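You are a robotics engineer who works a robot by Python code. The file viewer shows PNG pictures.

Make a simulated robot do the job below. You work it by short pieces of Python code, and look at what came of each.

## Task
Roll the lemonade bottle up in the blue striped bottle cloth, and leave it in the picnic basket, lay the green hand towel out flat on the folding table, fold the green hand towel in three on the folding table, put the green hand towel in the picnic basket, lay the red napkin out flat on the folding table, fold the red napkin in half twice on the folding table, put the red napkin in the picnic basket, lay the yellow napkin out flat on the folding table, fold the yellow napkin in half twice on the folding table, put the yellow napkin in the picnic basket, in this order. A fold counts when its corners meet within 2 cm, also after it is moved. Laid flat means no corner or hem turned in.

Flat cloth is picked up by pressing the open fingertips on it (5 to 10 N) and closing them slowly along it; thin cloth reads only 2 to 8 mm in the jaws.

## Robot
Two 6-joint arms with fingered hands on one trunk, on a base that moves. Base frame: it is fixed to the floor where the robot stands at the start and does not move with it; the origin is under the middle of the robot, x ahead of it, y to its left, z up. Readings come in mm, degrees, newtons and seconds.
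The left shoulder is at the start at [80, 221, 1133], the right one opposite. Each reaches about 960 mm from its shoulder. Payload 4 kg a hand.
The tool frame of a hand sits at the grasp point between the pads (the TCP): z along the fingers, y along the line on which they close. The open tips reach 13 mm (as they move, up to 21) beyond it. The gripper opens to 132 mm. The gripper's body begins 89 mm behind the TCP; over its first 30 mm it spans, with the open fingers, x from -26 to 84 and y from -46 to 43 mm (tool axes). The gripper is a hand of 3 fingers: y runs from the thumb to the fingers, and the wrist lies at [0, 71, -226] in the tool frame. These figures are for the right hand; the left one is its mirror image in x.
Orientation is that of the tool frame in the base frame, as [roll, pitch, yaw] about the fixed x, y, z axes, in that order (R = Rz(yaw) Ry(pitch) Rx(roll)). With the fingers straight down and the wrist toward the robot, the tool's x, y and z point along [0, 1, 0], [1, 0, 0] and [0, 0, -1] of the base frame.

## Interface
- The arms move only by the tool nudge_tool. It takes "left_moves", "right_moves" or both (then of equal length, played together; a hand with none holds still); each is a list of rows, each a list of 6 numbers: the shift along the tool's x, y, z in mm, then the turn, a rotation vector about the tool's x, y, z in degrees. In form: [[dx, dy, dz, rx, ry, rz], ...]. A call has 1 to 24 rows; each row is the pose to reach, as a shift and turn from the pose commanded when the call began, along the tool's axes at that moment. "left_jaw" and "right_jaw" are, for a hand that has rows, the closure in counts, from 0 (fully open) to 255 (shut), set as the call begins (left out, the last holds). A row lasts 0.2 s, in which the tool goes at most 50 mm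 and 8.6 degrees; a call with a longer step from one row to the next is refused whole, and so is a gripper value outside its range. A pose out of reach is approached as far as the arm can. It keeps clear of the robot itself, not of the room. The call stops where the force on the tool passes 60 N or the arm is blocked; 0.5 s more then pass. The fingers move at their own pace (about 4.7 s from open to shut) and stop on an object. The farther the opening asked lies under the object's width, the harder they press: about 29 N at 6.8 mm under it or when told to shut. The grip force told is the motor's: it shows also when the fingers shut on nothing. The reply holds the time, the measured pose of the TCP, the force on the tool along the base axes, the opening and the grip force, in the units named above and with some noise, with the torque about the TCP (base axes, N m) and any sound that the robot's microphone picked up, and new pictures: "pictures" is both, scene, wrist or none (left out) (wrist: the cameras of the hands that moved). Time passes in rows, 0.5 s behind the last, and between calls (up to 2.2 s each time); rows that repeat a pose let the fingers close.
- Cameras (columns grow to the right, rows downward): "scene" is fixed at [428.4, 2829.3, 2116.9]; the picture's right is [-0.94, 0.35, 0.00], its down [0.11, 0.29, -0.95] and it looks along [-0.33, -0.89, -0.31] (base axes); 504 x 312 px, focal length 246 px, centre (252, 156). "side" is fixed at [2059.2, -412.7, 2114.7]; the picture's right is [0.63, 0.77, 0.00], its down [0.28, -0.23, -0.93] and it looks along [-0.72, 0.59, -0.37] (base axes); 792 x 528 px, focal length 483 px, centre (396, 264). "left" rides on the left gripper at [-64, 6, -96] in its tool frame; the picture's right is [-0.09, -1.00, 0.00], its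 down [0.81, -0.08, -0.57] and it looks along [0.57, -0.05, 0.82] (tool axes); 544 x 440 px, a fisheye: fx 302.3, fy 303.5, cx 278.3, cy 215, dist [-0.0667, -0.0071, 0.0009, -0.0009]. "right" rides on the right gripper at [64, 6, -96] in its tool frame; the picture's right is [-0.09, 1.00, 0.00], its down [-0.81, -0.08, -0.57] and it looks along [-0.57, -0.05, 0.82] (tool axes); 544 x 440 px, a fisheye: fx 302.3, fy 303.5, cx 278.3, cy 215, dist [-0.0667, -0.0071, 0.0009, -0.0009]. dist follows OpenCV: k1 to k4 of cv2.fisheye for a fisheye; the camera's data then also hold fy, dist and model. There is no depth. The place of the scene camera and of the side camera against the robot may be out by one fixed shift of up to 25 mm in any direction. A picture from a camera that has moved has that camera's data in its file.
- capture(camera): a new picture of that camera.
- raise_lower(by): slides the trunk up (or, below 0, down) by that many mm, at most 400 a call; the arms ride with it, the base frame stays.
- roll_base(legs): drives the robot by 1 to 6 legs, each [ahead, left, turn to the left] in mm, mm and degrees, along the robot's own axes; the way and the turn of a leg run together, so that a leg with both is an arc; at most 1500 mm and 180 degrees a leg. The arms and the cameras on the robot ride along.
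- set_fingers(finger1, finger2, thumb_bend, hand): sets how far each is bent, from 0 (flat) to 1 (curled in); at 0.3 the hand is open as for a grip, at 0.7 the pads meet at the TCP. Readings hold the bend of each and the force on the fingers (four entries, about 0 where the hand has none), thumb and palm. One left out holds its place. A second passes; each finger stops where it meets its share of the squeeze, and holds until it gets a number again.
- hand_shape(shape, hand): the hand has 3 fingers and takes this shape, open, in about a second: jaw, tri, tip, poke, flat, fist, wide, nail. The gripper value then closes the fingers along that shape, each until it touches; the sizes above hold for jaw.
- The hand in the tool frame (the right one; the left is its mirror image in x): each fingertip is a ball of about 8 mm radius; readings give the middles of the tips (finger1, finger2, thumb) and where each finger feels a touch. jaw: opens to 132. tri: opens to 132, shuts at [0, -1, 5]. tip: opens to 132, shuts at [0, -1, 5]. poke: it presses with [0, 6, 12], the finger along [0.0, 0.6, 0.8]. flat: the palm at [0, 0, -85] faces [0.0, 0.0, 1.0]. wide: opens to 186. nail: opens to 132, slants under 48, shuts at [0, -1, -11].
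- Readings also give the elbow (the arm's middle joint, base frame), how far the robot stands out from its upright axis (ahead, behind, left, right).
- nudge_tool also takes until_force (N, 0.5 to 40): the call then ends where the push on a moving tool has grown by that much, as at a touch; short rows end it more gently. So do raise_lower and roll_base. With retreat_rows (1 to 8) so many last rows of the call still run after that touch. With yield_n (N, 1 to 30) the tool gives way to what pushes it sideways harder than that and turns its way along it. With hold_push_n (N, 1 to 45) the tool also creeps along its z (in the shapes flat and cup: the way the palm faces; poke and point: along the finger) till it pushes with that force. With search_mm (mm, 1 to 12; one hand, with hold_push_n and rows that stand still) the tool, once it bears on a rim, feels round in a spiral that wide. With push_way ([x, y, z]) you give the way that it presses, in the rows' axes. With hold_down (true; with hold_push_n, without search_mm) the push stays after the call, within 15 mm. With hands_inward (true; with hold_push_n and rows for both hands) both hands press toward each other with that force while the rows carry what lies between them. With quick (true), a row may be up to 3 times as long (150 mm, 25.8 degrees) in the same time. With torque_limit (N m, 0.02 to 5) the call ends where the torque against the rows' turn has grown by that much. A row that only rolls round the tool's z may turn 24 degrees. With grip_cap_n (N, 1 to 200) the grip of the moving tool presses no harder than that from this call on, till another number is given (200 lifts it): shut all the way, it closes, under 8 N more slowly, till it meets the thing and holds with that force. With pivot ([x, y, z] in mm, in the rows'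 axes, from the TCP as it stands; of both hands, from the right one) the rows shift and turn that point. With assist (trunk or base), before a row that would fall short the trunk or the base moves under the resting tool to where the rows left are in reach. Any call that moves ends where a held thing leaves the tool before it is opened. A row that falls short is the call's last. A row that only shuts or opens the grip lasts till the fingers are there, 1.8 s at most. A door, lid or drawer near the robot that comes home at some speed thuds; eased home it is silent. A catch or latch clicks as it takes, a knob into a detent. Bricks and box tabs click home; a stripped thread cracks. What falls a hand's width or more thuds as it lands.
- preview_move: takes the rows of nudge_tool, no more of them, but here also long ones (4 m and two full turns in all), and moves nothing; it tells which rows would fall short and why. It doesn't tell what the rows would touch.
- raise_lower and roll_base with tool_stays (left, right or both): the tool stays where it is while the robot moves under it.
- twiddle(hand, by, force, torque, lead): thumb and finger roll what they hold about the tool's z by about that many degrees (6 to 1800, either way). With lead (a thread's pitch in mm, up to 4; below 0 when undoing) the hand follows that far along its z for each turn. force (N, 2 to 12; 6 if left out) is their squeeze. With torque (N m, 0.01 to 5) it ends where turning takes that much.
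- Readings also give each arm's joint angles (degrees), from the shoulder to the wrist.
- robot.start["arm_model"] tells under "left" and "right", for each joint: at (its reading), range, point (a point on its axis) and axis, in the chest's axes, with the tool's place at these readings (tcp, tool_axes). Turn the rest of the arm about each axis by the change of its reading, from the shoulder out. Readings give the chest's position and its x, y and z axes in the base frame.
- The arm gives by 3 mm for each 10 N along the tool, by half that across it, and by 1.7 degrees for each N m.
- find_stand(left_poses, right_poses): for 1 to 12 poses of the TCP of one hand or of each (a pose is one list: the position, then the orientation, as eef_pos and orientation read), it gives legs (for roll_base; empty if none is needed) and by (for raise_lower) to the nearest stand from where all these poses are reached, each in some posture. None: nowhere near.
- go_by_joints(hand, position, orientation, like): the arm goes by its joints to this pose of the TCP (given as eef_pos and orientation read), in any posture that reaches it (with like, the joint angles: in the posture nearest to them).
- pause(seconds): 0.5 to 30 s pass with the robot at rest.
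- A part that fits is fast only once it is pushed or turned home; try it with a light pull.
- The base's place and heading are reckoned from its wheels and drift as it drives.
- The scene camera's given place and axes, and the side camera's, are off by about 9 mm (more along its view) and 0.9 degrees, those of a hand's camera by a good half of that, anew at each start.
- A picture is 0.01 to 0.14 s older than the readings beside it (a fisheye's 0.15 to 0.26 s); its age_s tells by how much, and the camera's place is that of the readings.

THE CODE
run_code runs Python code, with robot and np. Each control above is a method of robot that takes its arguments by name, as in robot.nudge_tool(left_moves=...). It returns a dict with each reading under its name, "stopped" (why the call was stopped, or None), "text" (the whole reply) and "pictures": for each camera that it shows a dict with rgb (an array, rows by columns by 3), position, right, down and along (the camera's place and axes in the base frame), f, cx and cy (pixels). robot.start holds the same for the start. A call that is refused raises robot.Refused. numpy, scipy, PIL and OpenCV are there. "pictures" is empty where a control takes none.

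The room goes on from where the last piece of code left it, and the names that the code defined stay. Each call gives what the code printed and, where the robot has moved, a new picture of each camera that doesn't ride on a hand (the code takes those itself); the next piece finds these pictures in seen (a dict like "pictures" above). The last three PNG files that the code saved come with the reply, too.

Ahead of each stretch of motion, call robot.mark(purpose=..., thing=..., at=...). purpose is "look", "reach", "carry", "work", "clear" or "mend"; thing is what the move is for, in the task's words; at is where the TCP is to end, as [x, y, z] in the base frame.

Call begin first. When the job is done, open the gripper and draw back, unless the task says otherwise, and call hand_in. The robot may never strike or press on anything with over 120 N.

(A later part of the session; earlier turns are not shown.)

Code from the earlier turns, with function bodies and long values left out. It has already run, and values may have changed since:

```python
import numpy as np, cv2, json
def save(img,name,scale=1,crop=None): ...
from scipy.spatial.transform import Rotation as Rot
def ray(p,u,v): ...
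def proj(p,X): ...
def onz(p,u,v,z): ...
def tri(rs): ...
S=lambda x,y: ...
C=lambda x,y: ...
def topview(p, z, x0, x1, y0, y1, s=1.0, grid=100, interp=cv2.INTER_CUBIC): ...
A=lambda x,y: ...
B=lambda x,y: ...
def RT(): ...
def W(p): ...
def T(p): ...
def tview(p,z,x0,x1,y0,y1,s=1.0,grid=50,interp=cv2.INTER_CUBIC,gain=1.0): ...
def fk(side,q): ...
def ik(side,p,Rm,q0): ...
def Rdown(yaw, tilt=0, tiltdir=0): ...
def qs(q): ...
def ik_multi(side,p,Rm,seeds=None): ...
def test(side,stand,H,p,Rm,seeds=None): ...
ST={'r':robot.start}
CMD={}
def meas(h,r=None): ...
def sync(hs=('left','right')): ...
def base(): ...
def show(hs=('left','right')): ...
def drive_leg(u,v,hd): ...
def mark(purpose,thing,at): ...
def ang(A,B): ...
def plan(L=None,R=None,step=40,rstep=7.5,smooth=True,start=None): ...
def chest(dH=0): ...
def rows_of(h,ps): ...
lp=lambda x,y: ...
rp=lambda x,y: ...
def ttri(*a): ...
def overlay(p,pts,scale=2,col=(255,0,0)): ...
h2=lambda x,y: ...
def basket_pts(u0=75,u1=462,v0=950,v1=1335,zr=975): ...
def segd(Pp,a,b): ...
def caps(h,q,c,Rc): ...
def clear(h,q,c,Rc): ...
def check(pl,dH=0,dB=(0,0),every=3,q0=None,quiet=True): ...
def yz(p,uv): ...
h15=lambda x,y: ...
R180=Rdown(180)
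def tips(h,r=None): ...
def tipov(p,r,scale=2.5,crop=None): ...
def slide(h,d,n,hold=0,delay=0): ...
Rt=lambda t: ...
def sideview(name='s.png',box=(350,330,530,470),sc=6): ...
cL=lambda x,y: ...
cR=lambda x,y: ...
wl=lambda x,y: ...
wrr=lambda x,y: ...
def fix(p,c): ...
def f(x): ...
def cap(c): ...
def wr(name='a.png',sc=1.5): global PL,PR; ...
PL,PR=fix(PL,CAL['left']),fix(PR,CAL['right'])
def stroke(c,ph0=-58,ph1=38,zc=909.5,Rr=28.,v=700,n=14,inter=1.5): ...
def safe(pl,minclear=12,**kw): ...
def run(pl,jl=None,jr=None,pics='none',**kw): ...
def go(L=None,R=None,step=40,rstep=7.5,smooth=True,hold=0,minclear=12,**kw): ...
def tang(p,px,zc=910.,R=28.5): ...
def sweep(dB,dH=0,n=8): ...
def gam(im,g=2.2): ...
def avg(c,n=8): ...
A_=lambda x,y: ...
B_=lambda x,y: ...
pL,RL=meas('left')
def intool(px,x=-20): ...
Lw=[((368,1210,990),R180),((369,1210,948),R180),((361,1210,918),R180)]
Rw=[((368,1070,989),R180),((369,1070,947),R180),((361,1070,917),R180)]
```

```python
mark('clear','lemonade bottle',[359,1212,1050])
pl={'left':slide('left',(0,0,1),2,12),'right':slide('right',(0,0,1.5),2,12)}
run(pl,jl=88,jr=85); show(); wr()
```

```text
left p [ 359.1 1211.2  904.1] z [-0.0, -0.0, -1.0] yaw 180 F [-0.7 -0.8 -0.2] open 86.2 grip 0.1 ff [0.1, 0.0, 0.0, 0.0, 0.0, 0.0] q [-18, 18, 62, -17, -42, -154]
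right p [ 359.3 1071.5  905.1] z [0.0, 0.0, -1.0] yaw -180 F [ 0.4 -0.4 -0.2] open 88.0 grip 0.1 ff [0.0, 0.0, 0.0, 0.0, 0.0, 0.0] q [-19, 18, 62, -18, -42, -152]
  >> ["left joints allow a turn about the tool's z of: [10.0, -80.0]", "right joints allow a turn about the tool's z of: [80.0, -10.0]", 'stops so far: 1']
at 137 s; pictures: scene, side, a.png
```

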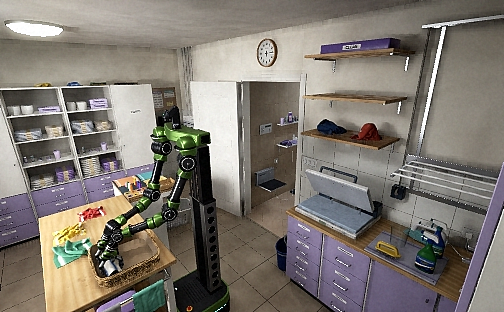

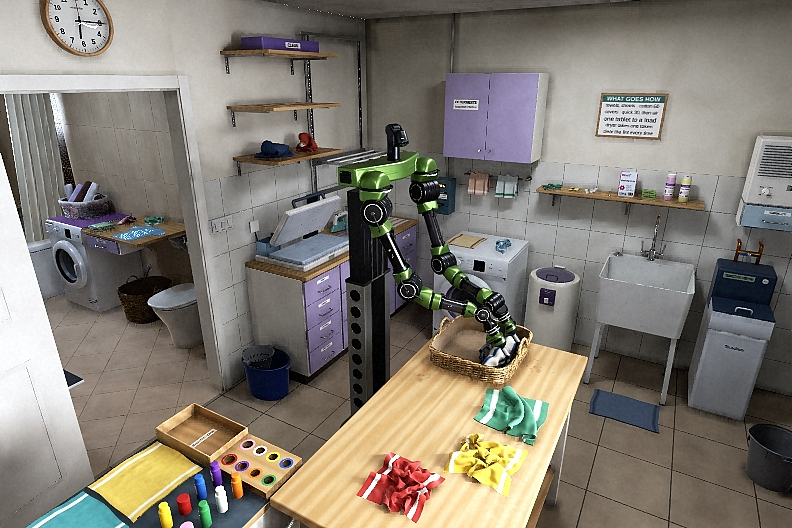

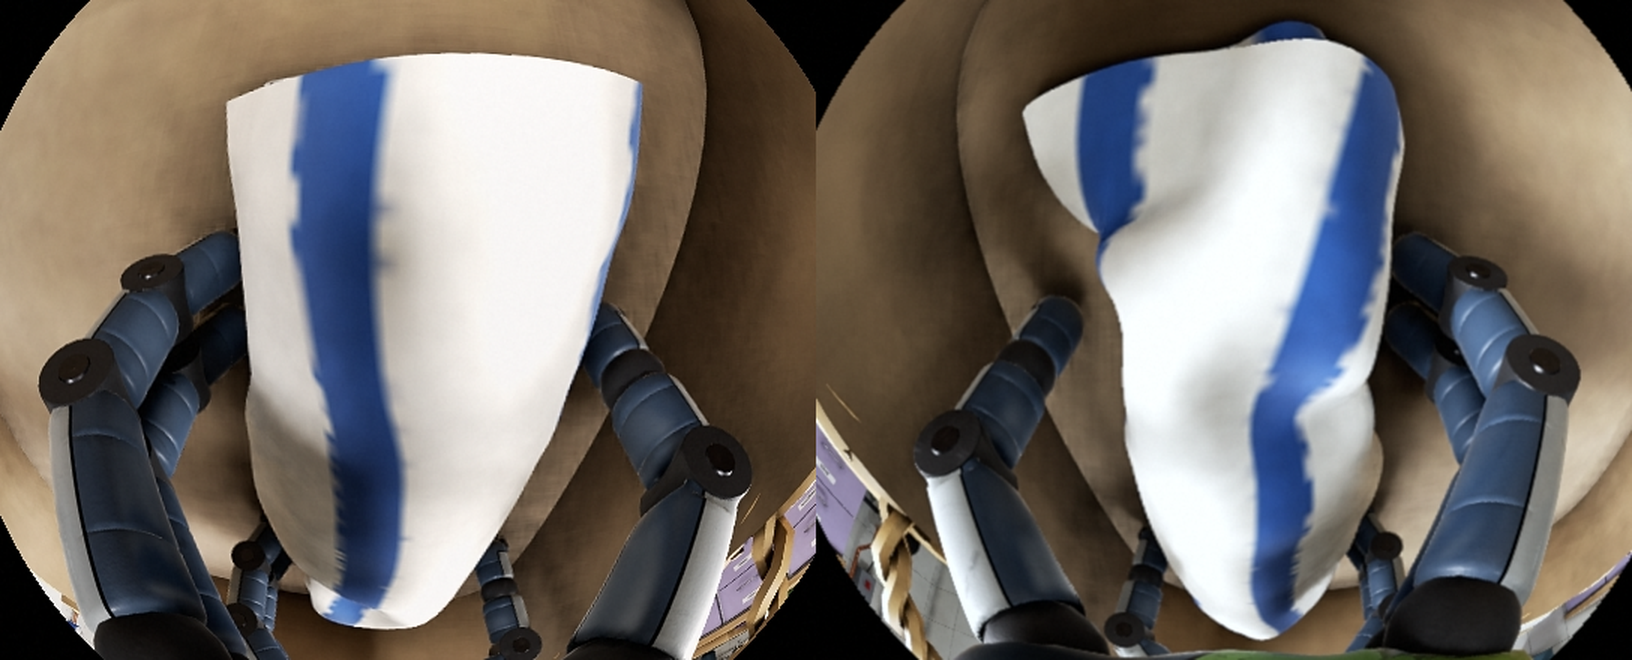

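```python
Lw=[((359,1211,915),R180),((358,1211,960),R180),((345,1215,1060),R180)]
Rw=[((359,1071,916),R180),((358,1071,960),R180),((345,1060,1060),R180)]
go(Lw,Rw,step=[4,14,30],jl=62,jr=70); show(); wr()
save(np.hstack([tview(PL,905,200,480,930,1350,1.8),tview(PR,905,200,480,930,1350,1.8)]),'b.png')
sideview(box=(400,280,580,420))
```

```text
left rows 10 worst 0.0@9 maxjump 6 end [-18, 14, 93, -12, -69, -162] clear 47 cam/basket
right rows 10 worst 0.0@8 maxjump 6 end [-18, 14, 93, -12, -69, -161] clear 46 cam/basket
  arm-arm 20 fore/fore
left p [ 345.1 1214.1 1060.1] z [-0.0, -0.0, -1.0] yaw 180 F [-0.4 -0.7 -0.4] open 99.2 grip 0.0 ff [0.1, 0.0, 0.0, 0.0, 0.1, 0.0] q [-18, 14, 94, -12, -69, -162]
right p [ 344.3 1059.3 1059.6] z [0.0, 0.0, -1.0] yaw -180 F [ 0.4 -0.3 -0.4] open 94.8 grip 0.1 ff [0.0, 0.0, 0.1, 0.1, 0.0, 0.0] q [-18, 13, 94, -12, -69, -162]
  >> ["left joints allow a turn about the tool's z of: [10.0, -90.0]", "right joints allow a turn about the tool's z of: [90.0, -10.0]", 'stops so far: 1']
at 140 s; pictures: scene, side, a.png, b.png, s.png
```

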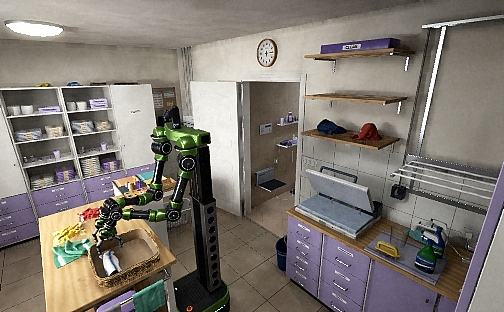

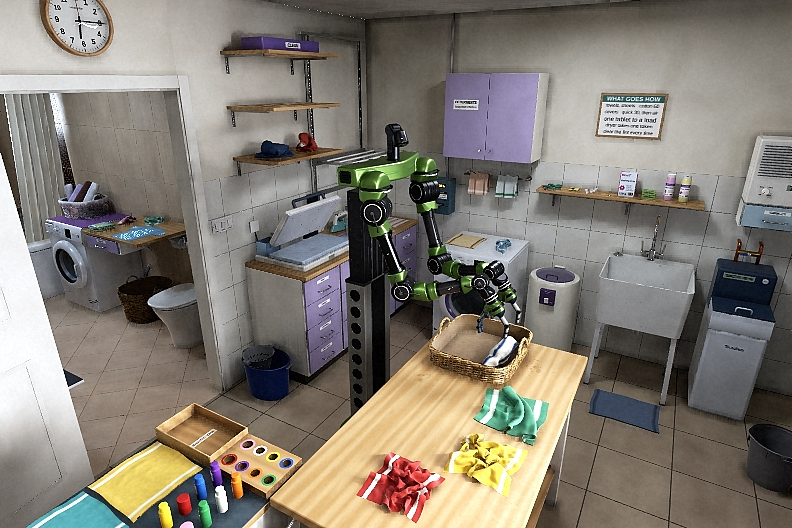

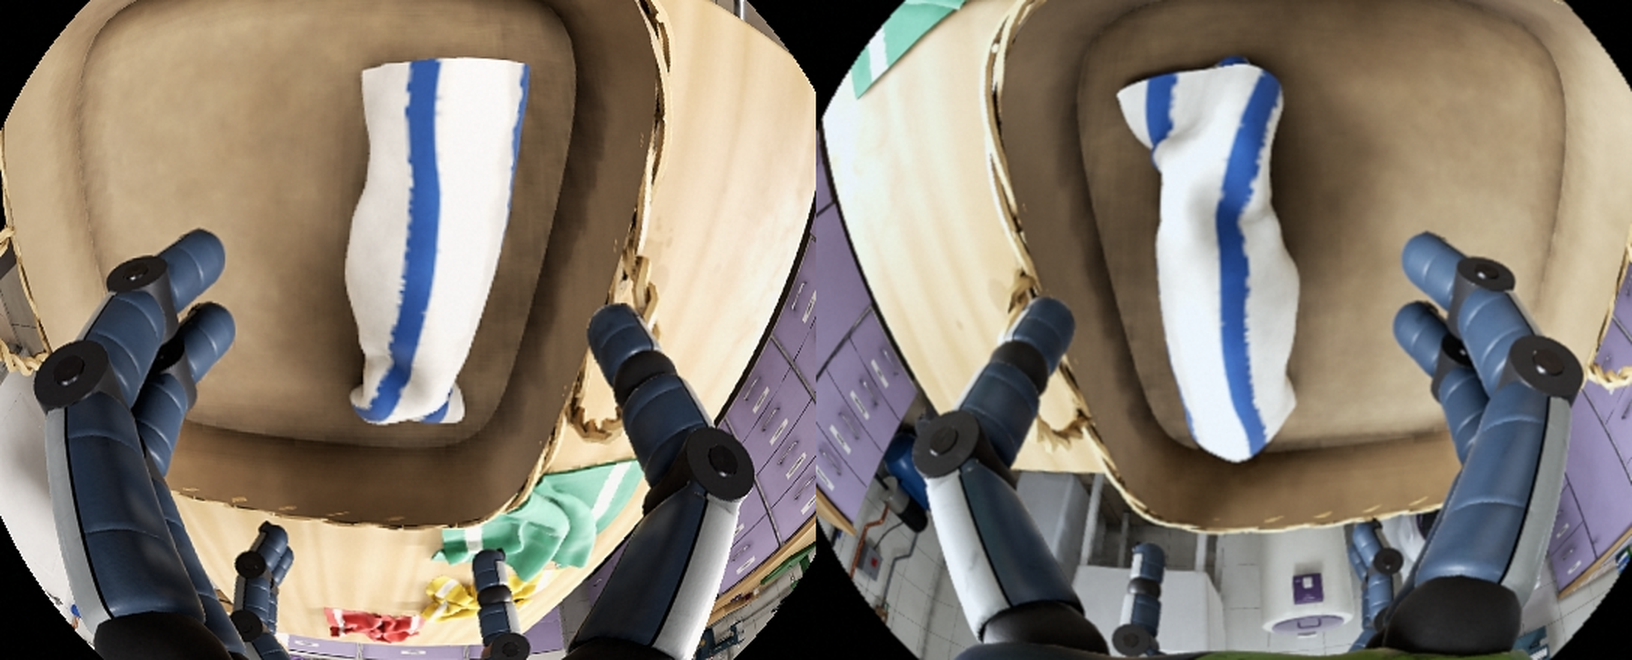

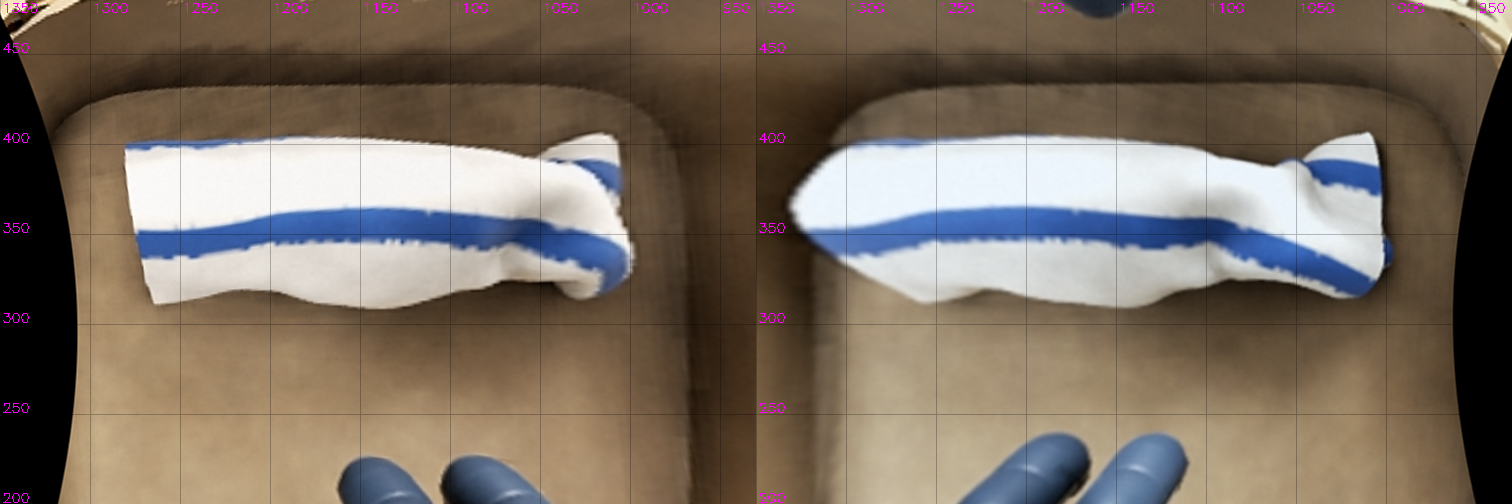

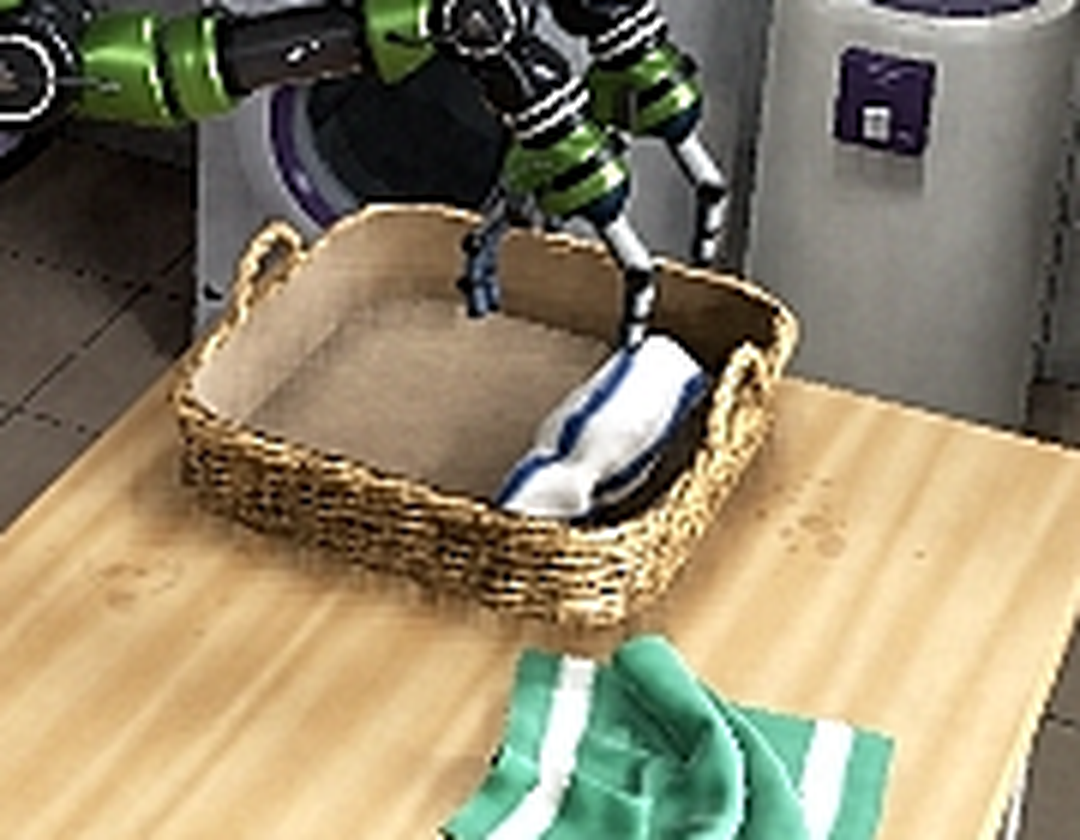

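```python
ims=[]
for z in(970,985):
    a=tview(PL,z,30,510,900,1380,1.4,gain=1.0); b=tview(PR,z,30,510,900,1380,1.4,gain=1.0)
    ims.append(np.hstack([a,b]))
save(ims[0],'a.png'); save(ims[1],'b.png')
```

```text
at 140 s; pictures: a.png, b.png
```

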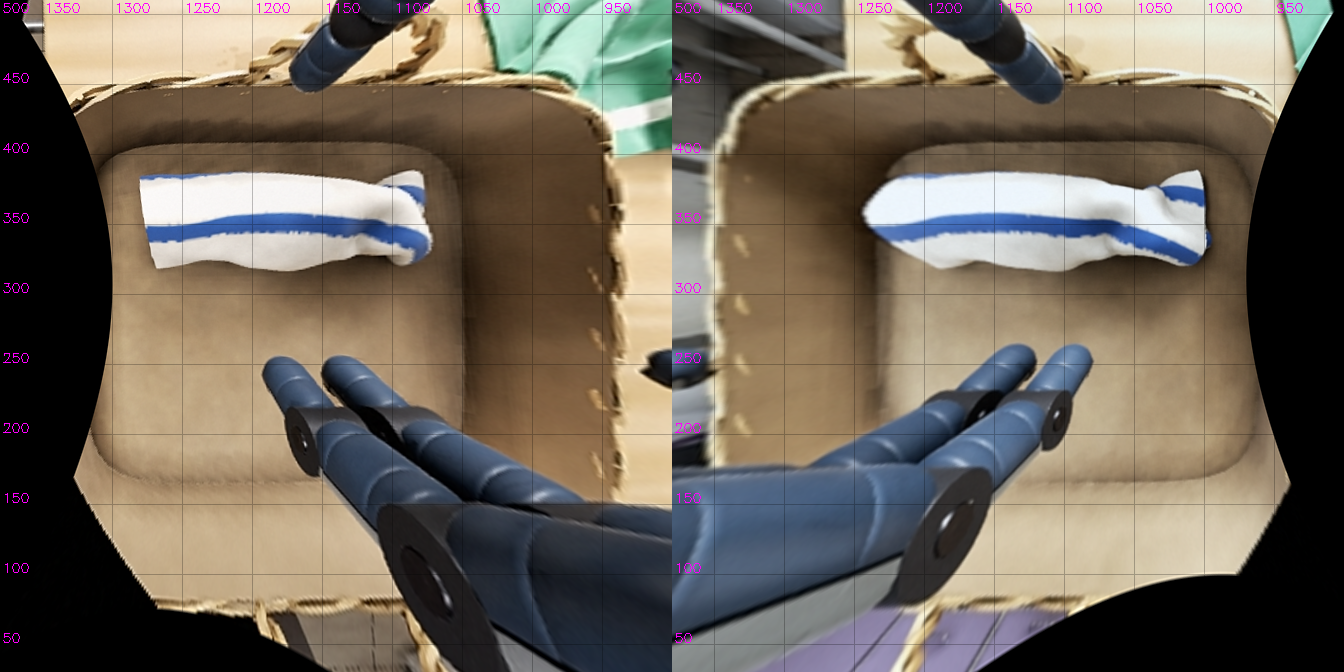

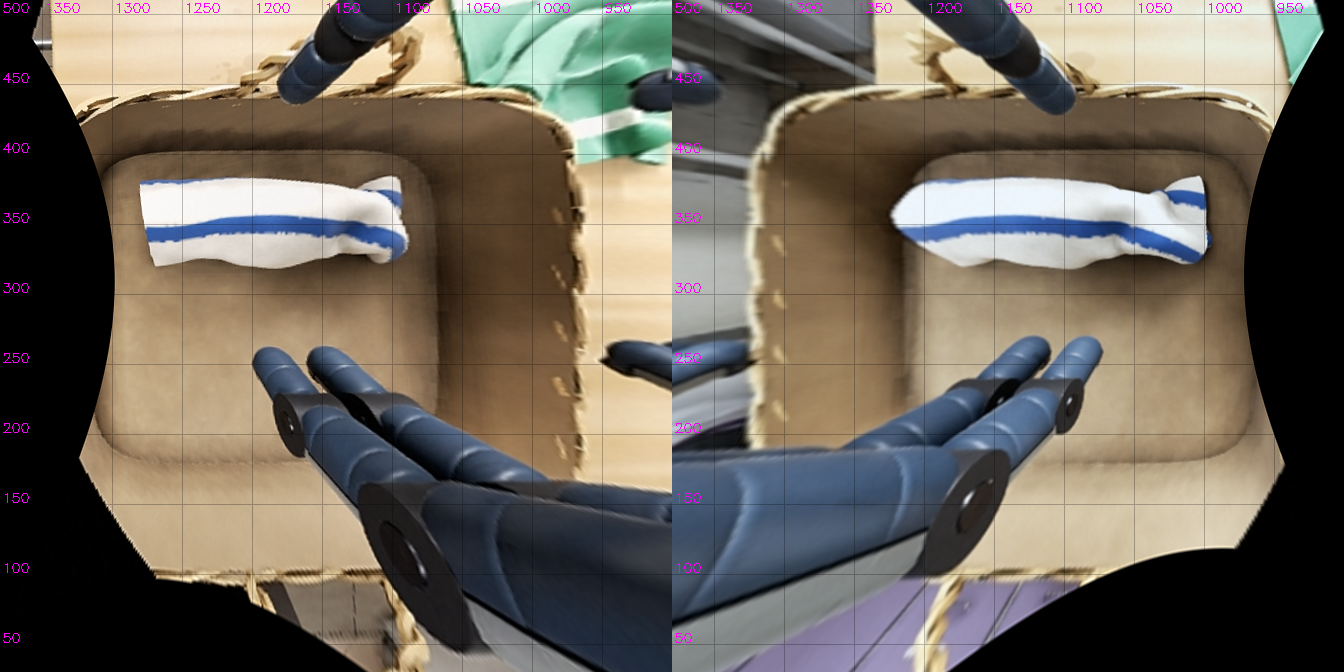

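```python
BK=basket_pts(72,455,940,1350,975)
print(sweep((0,-366),n=12))
for H in(1577,1520):
    print(H,test('left',(-245,772),H,(430,880,897),R180),test('right',(-245,772),H,(450,710,897),R180))
    print('  up',test('left',(-245,772),H,(430,880,1310),R180),test('left',(-245,772),H,(430,880,1310),Rt(20)),test('right',(-245,772),H,(200,640,1100),Rt(0)),test('right',(-245,772),H,(60,640,900),Rt(0)))
mark('reach','green hand towel',[430,880,897])
ST['r']=robot.roll_base(legs=[drive_leg(-245,772,0)]); sync(); show(); print(base()); wr()
save(np.hstack([tview(PL,886,330,730,580,1000,1.8),tview(PR,886,330,730,580,1000,1.8)]),'b.png')
```

```text
(np.float64(146.97515147378368), 'left hand/basket')
1577 [-12, 32, 37, -15, -30, -157] e=0 elbow=[  61.  944. 1281.] [-16, 45, 12, -30, -21, -139] e=7 elbow=[ 115.  633. 1341.]
  up [-12, 40, 95, -8, -96, -172] e=0 elbow=[  99.  936. 1317.] [-14, 29, 110, -12, -80, -171] e=0 elbow=[  40.  942. 1266.] [-17, -8, 125, -11, -79, -165] e=0 elbow=[-178.  548. 1201.] [-30, -29, 107, -26, -46, -137] e=0 elbow=[-296.  478. 1231.]
1520 [-12, 27, 56, -11, -44, -163] e=0 elbow=[  32.  950. 1203.] [-16, 34, 43, -16, -40, -155] e=0 elbow=[  66.  619. 1232.]
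  up [-12, 46, 95, -8, -102, -172] e=2 elbow=[ 124.  931. 1290.] [-14, 35, 111, -12, -87, -172] e=1 elbow=[  71.  934. 1235.] [-17, -3, 131, -11, -89, -167] e=0 elbow=[-151.  556. 1144.] [-30, -31, 118, -23, -54, -142] e=0 elbow=[-306.  472. 1179.]
left p [ 350.4  857.9 1060.3] z [0.0, 0.0, -1.0] yaw -180 F [-0.2 -0.6 -0.2] open 99.2 grip 0.0 ff [0.0, 0.1, 0.0, 0.1, 0.0, 0.1] q [-18, 14, 93, -13, -69, -161]
right p [ 350.2  703.5 1060.7] z [0.0, -0.0, -1.0] yaw -180 F [ 0.6 -0.7 -0.3] open 94.8 grip 0.0 ff [0.0, 0.0, 0.1, 0.1, 0.1, 0.0] q [-18, 13, 94, -12, -69, -162]
  >> ['stops so far: 1']
(np.float64(-241.8075344862108), np.float64(777.4911036569486), np.float64(0.1999999999999993))
at 142 s; pictures: scene, side, a.png, b.png
```

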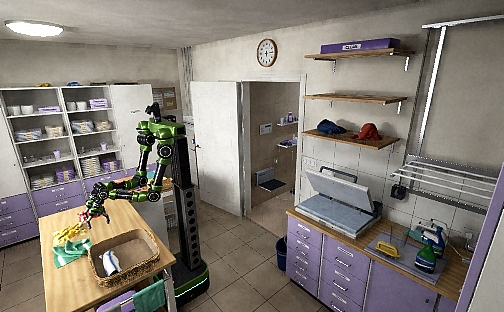

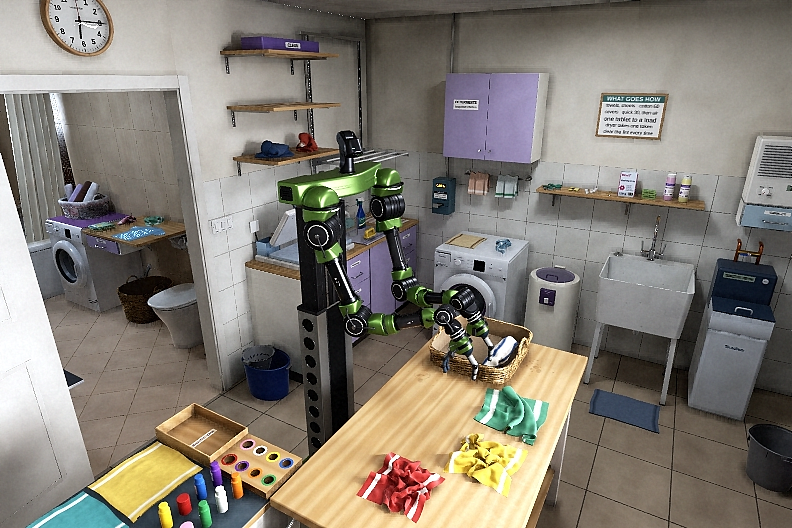

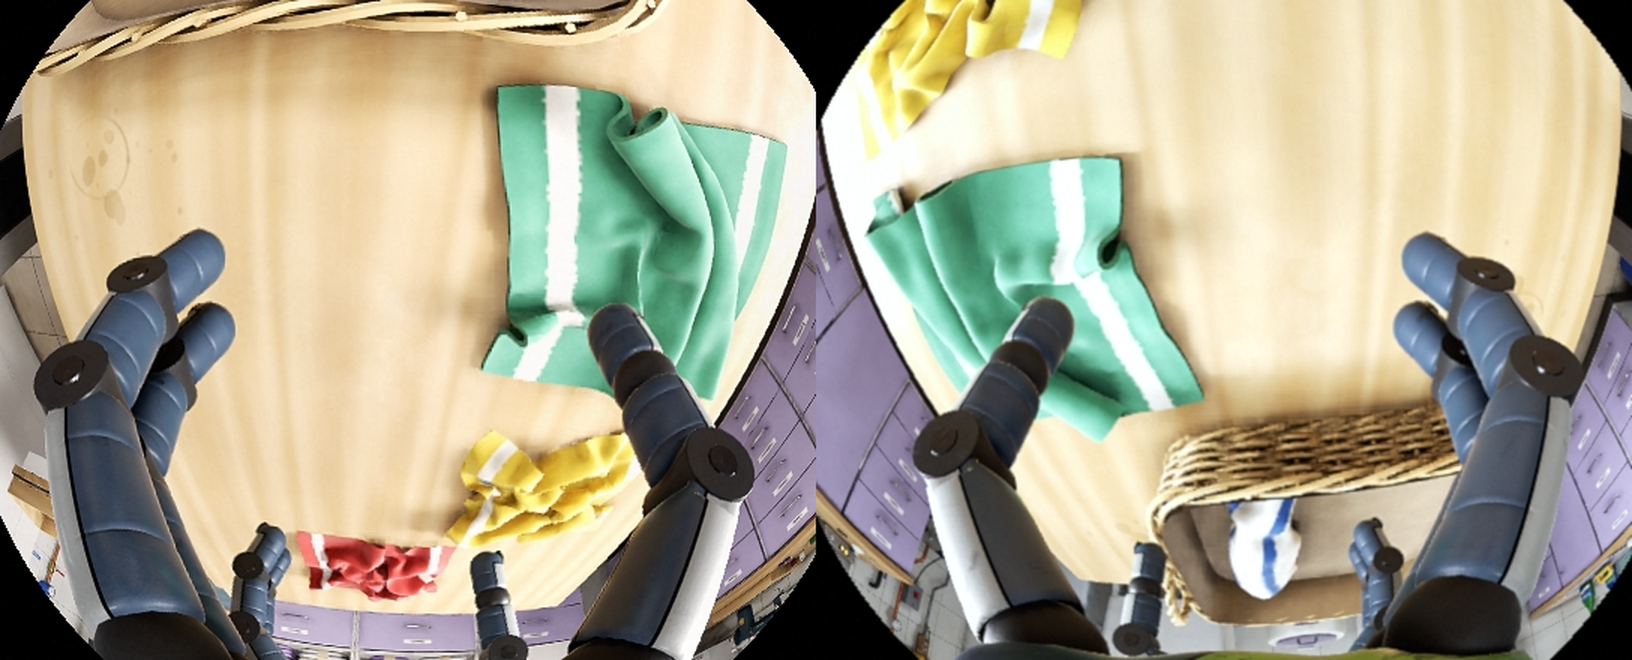

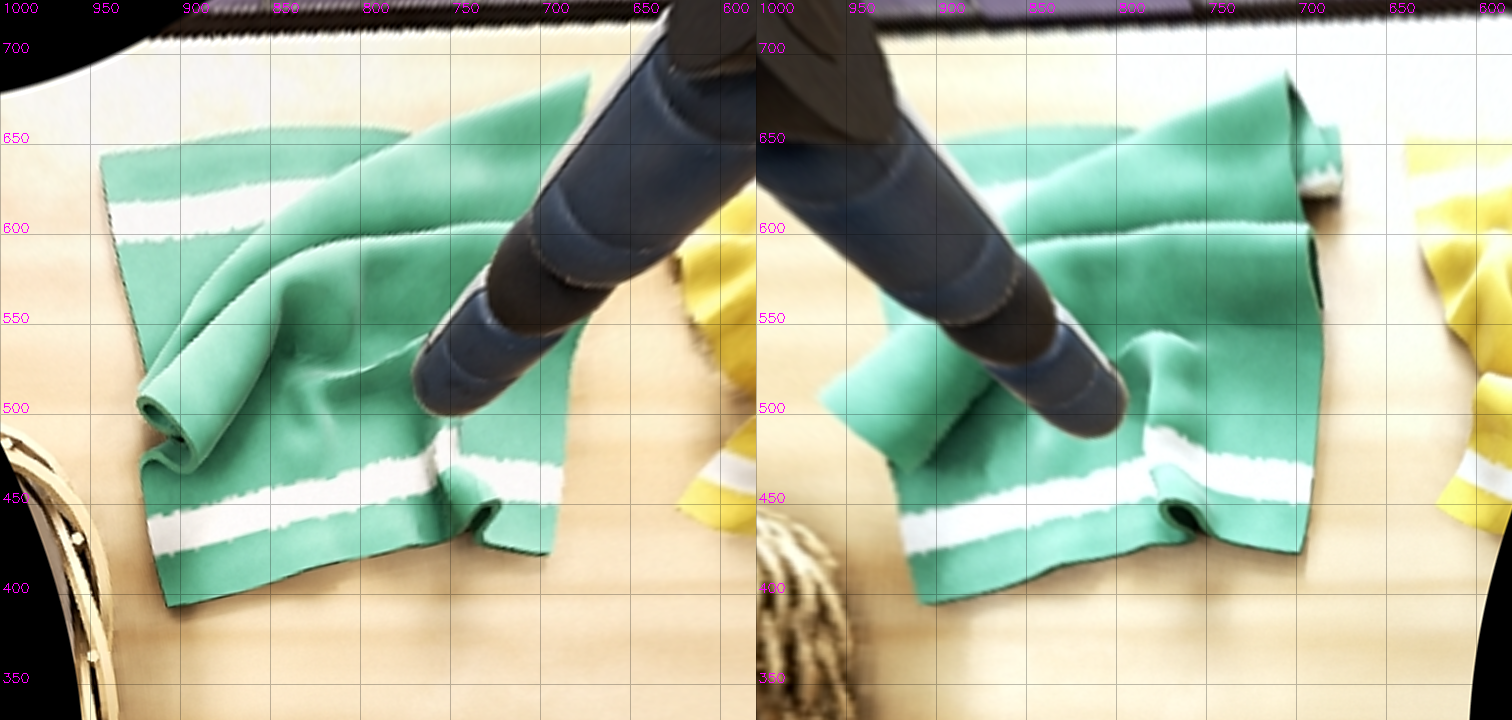

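```python
mark('reach','green hand towel',[424,886,898])
ST['r']=robot.raise_lower(by=-57); sync()
RgL,RgR=Rdown(-170),Rdown(177)
pl0=np.array([393.5,882]); pr0=np.array([418,715.5])       # where the finger pair should land (just off the hem)
aL=np.r_[pl0-32*RgL[:2,1],0]; aR=np.r_[pr0-32*RgR[:2,1],0]; print(aL,aR)
go([(aL+[-15,-4,950],RgL),(aL+[0,0,912],RgL)],[(aR+[-15,0,950],RgR),(aR+[0,0,912],RgR)],step=[14,8],jl=162,jr=162,minclear=5); show(); wr()
save(np.hstack([tview(PL,886,360,520,800,960,3.5),tview(PR,886,380,540,640,800,3.5)]),'b.png'); print(tips('left'),tips('right'))
```

```text
[425.  887.6   0. ] [450.  713.8   0. ]
left rows 13 worst 0.0@11 maxjump 3 end [-14, 25, 61, -19, -51, -149] clear 25 cam/basket
right rows 13 worst 0.0@8 maxjump 5 end [-16, 32, 51, -18, -46, -152] clear 97 hand/table
  arm-arm 35 fore/fore
left p [425.3 887.6 911.1] z [-0.0, -0.0, -1.0] yaw -170 F [-0.6 -0.2 -0.2] open 46.2 grip 0.0 ff [0.1, 0.1, 0.1, 0.0, 0.1, 0.1] q [-14, 25, 62, -19, -51, -150]
right p [449.7 714.1 911. ] z [0.0, -0.0, -1.0] yaw 177 F [-0.2 -0.7  0.1] open 47.8 grip 0.1 ff [0.1, 0.0, 0.0, 0.0, 0.0, 0.0] q [-16, 31, 52, -17, -46, -153]
  >> ["left joints allow a turn about the tool's z of: [10.0, -70.0]", "right joints allow a turn about the tool's z of: [50.0, -10.0]", 'stops so far: 1']
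[[392.1 893.4 905.2]
 [396.3 870.6 905. ]
 [457.2 892.6 906.8]] [[417.  703.7 905.9]
 [419.  728.5 905.8]
 [483.5 712.6 906.3]]
at 147 s; pictures: scene, side, a.png, b.png
```

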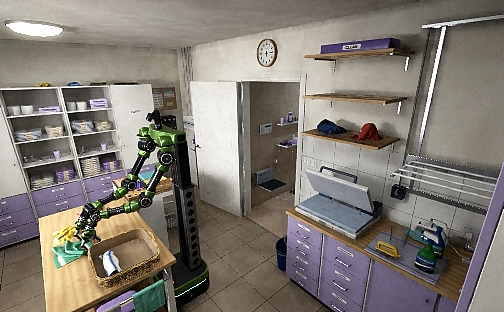

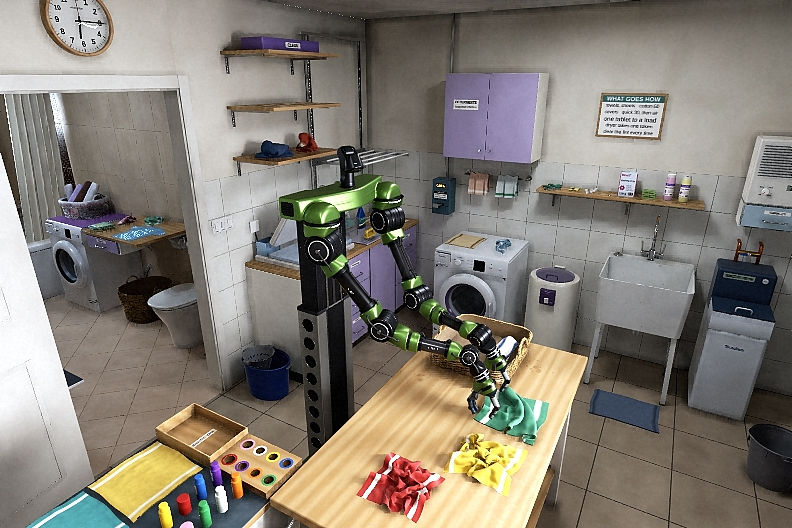

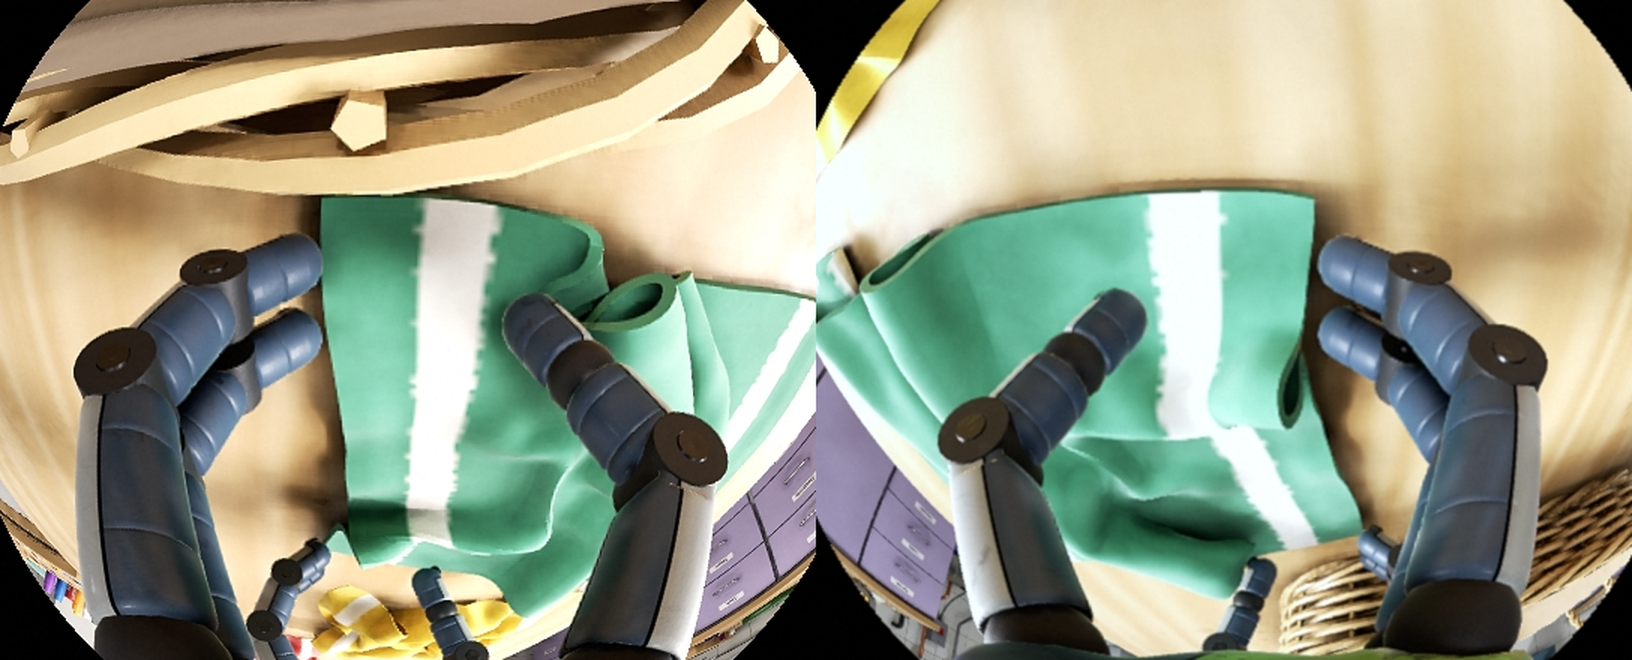

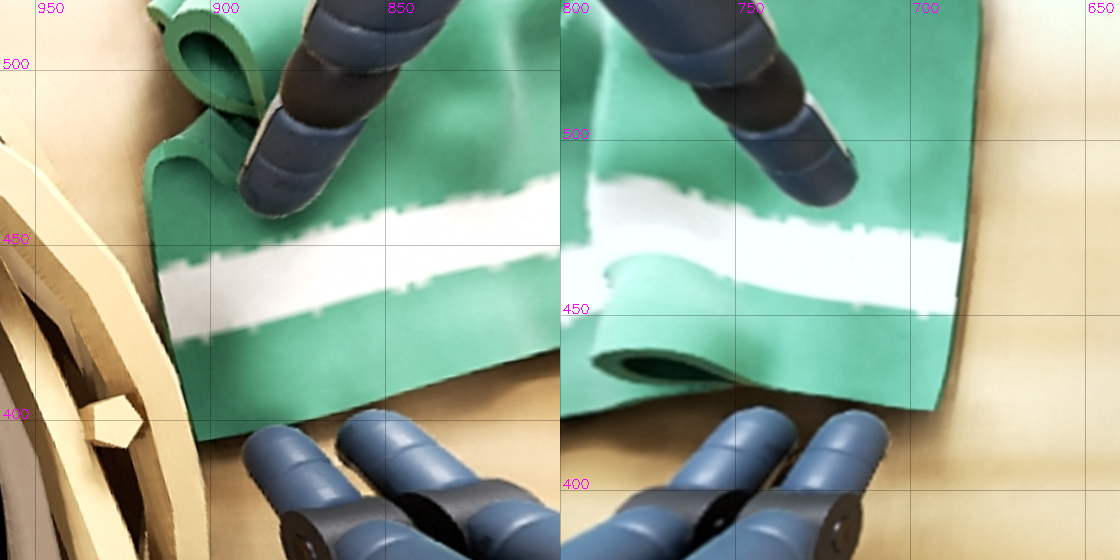

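```python
def lean(Rm,deg):  # turn about the tool's x so that the finger side goes down by deg (>0)
    return Rm@Rot.from_euler('x',deg,degrees=True).as_matrix()
print(lean(RgL,2)[:,1])
def pinch(hs,fwd,n=8,F=7,tail=4,zt=886,**kw):
    # touch down, press, shut while the TCP moves by fwd[h] (so that one side stays put)
    pl=plan(*[[((*CMD[h][0][:2],zt),CMD[h][1])] if h in hs else None for h in('left','right')],step=3)
    run(pl,until_force=4); 
    run({h:[CMD[h]]*4 for h in hs},hold_push_n=F); show(hs)
    run({h:slide(h,fwd[h],n,tail) for h in hs},hold_push_n=F,jl=255 if 'left' in hs else None,jr=255 if 'right' in hs else None,**kw); show(hs)
    Rk={h:CMD[h][1] for h in hs}; sync(hs)
    for h in hs: CMD[h]=(CMD[h][0]-[0,0,0.3*max(0,ST['r'][h+'_contact_force'][2])],CMD[h][1])
mark('work','green hand towel',[447,891,897])
go([(aL+[0,0,905],lean(RgL,2))],[(aR+[0,0,905],lean(RgR,2))],step=6,minclear=0)
pinch(['left','right'],{'left':-22*RgL[:,1],'right':-22*RgR[:,1]},grip_cap_n=200); wr()
print(ST['r']['left_fingertips'],ST['r']['right_fingertips'])
```

```text
[-1.  -0.2 -0. ]
left rows 2 worst 0.0@0 maxjump 1 end [-14, 24, 62, -21, -48, -147] clear 18 cam/basket
right rows 2 worst 0.0@1 maxjump 1 end [-16, 30, 52, -19, -43, -151] clear 90 hand/table
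  arm-arm 38 fore/fore
left p [425.  887.9 895.4] z [0.03, 0.0, -1.0] yaw -170 F [-1.8  0.   5.9] open 48.8 grip 0.0 ff [0.4, 0.5, 0.0, 0.0, 0.0, 0.0] q [-14, 24, 59, -21, -46, -147]
right p [449.7 714.6 895.9] z [0.03, 0.0, -1.0] yaw 177 F [-0.9 -2.2  8.8] open 48.2 grip 0.1 ff [3.1, 4.1, 0.0, 0.0, 0.0, 0.1] q [-16, 31, 48, -20, -41, -150]
  >> ["left joints allow a turn about the tool's z of: [10.0, -70.0]", "right joints allow a turn about the tool's z of: [50.0, -10.0]", 'stops so far: 1']
left p [448.4 891.7 895. ] z [0.03, 0.0, -1.0] yaw -170 F [0.7 0.2 6. ] open 0.0 grip 29.2 ff [0.0, 0.1, 0.0, 0.1, 0.0, 0.1] q [-13, 29, 52, -22, -43, -147]
right p [472.6 713.9 895.6] z [0.03, 0.0, -1.0] yaw 177 F [-1.2 -1.8  5.9] open 0.7 grip 28.8 ff [0.0, 0.0, 0.1, 0.0, 0.0, 0.0] q [-16, 37, 39, -21, -37, -149]
  >> ["left joints allow a turn about the tool's z of: [10.0, -50.0]", "right joints allow a turn about the tool's z of: [30.0, -10.0]", 'stops so far: 1']
[[-12.2, 4.6, 5.7], [12.0, 3.8, 4.9], [0.1, -10.9, 3.2]] [[11.2, 6.8, 5.0], [-11.6, 9.5, 4.3], [0.8, -7.7, 2.8]]
at 154 s; pictures: scene, side, a.png
```

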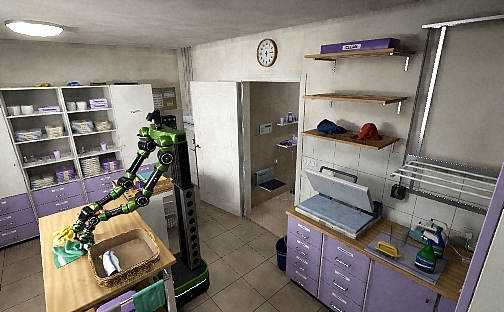

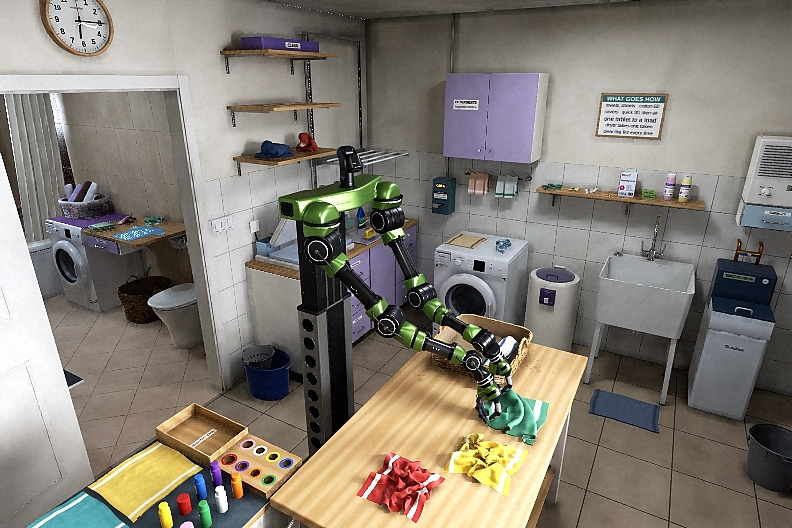

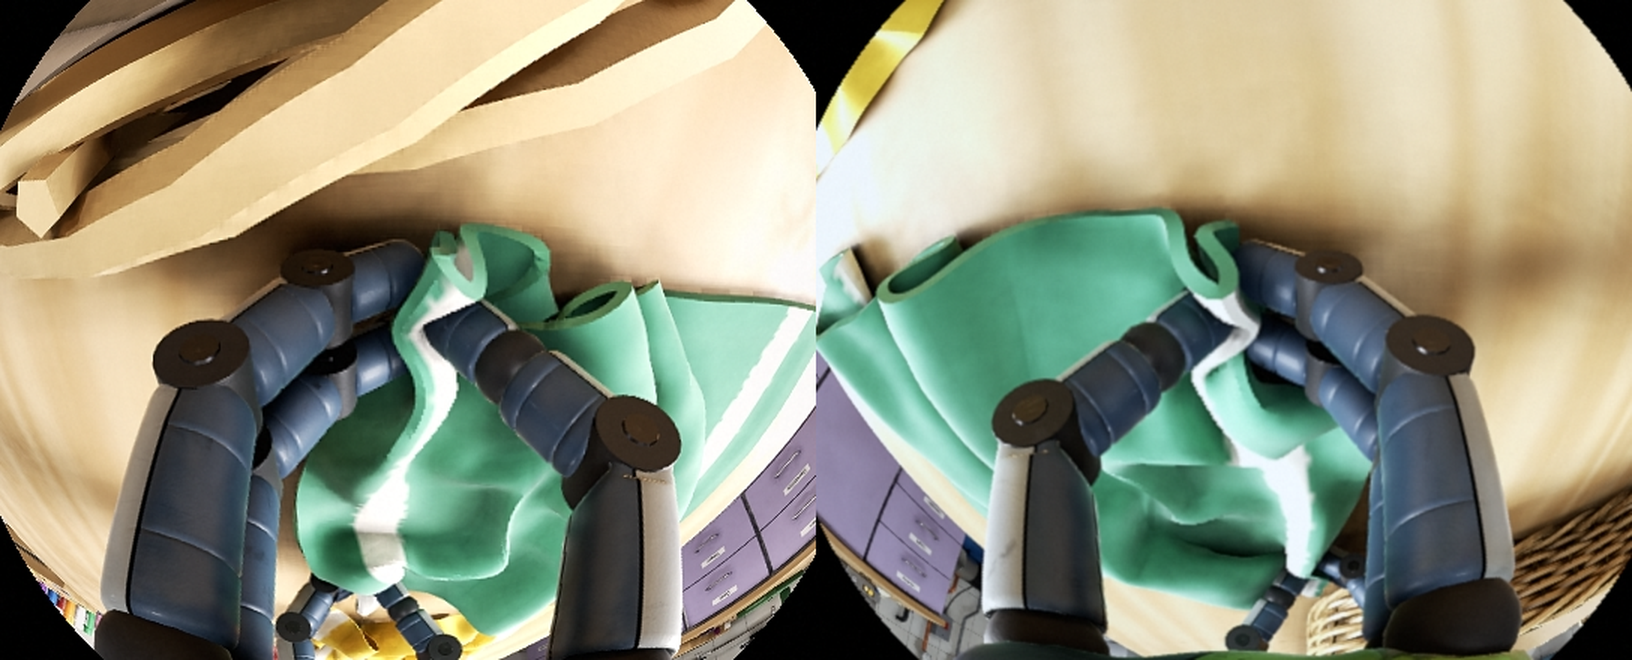

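```python
mark('work','green hand towel',[450,878,1305])
Lw=[((450,888,950),Rdown(-172,2,0)),((470,882,1090),Rdown(-174,5,0)),((460,878,1305),Rdown(-174,12,0))]
Rw=[((468,700,950),Rdown(177,2,0)),((470,668,1090),Rdown(176,5,0)),((460,658,1305),Rdown(174,12,0))]
go(Lw,Rw,step=[16,28,32],minclear=0); show(); wr(); sideview(box=(400,260,600,460),sc=5)
```

```text
left rows 16 worst 0.0@10 maxjump 4 end [-15, 42, 99, -15, -91, -167] clear 18 cam/basket
right rows 16 worst 0.0@4 maxjump 6 end [-12, 41, 101, -13, -91, -168] clear 90 hand/table
  arm-arm 46 fore/fore
left p [ 458.7  876.9 1303.7] z [0.2, 0.0, -0.98] yaw -174 F [-0.2 -0.8 -0.6] open 0.0 grip 29.0 ff [0.0, 0.0, 0.0, 0.0, 0.0, 0.0] q [-15, 42, 100, -16, -92, -167]
right p [ 458.4  659.1 1304.9] z [0.21, -0.0, -0.98] yaw 174 F [ 0.1 -0.4 -1.2] open 0.8 grip 28.5 ff [0.1, 0.0, 0.0, 0.0, 0.0, 0.0] q [-12, 41, 102, -14, -92, -168]
  >> ["left joints allow a turn about the tool's z of: [0.0, -70.0]", "right joints allow a turn about the tool's z of: [70.0, 0.0]", 'stops so far: 1']
at 160 s; pictures: scene, side, a.png, s.png
```

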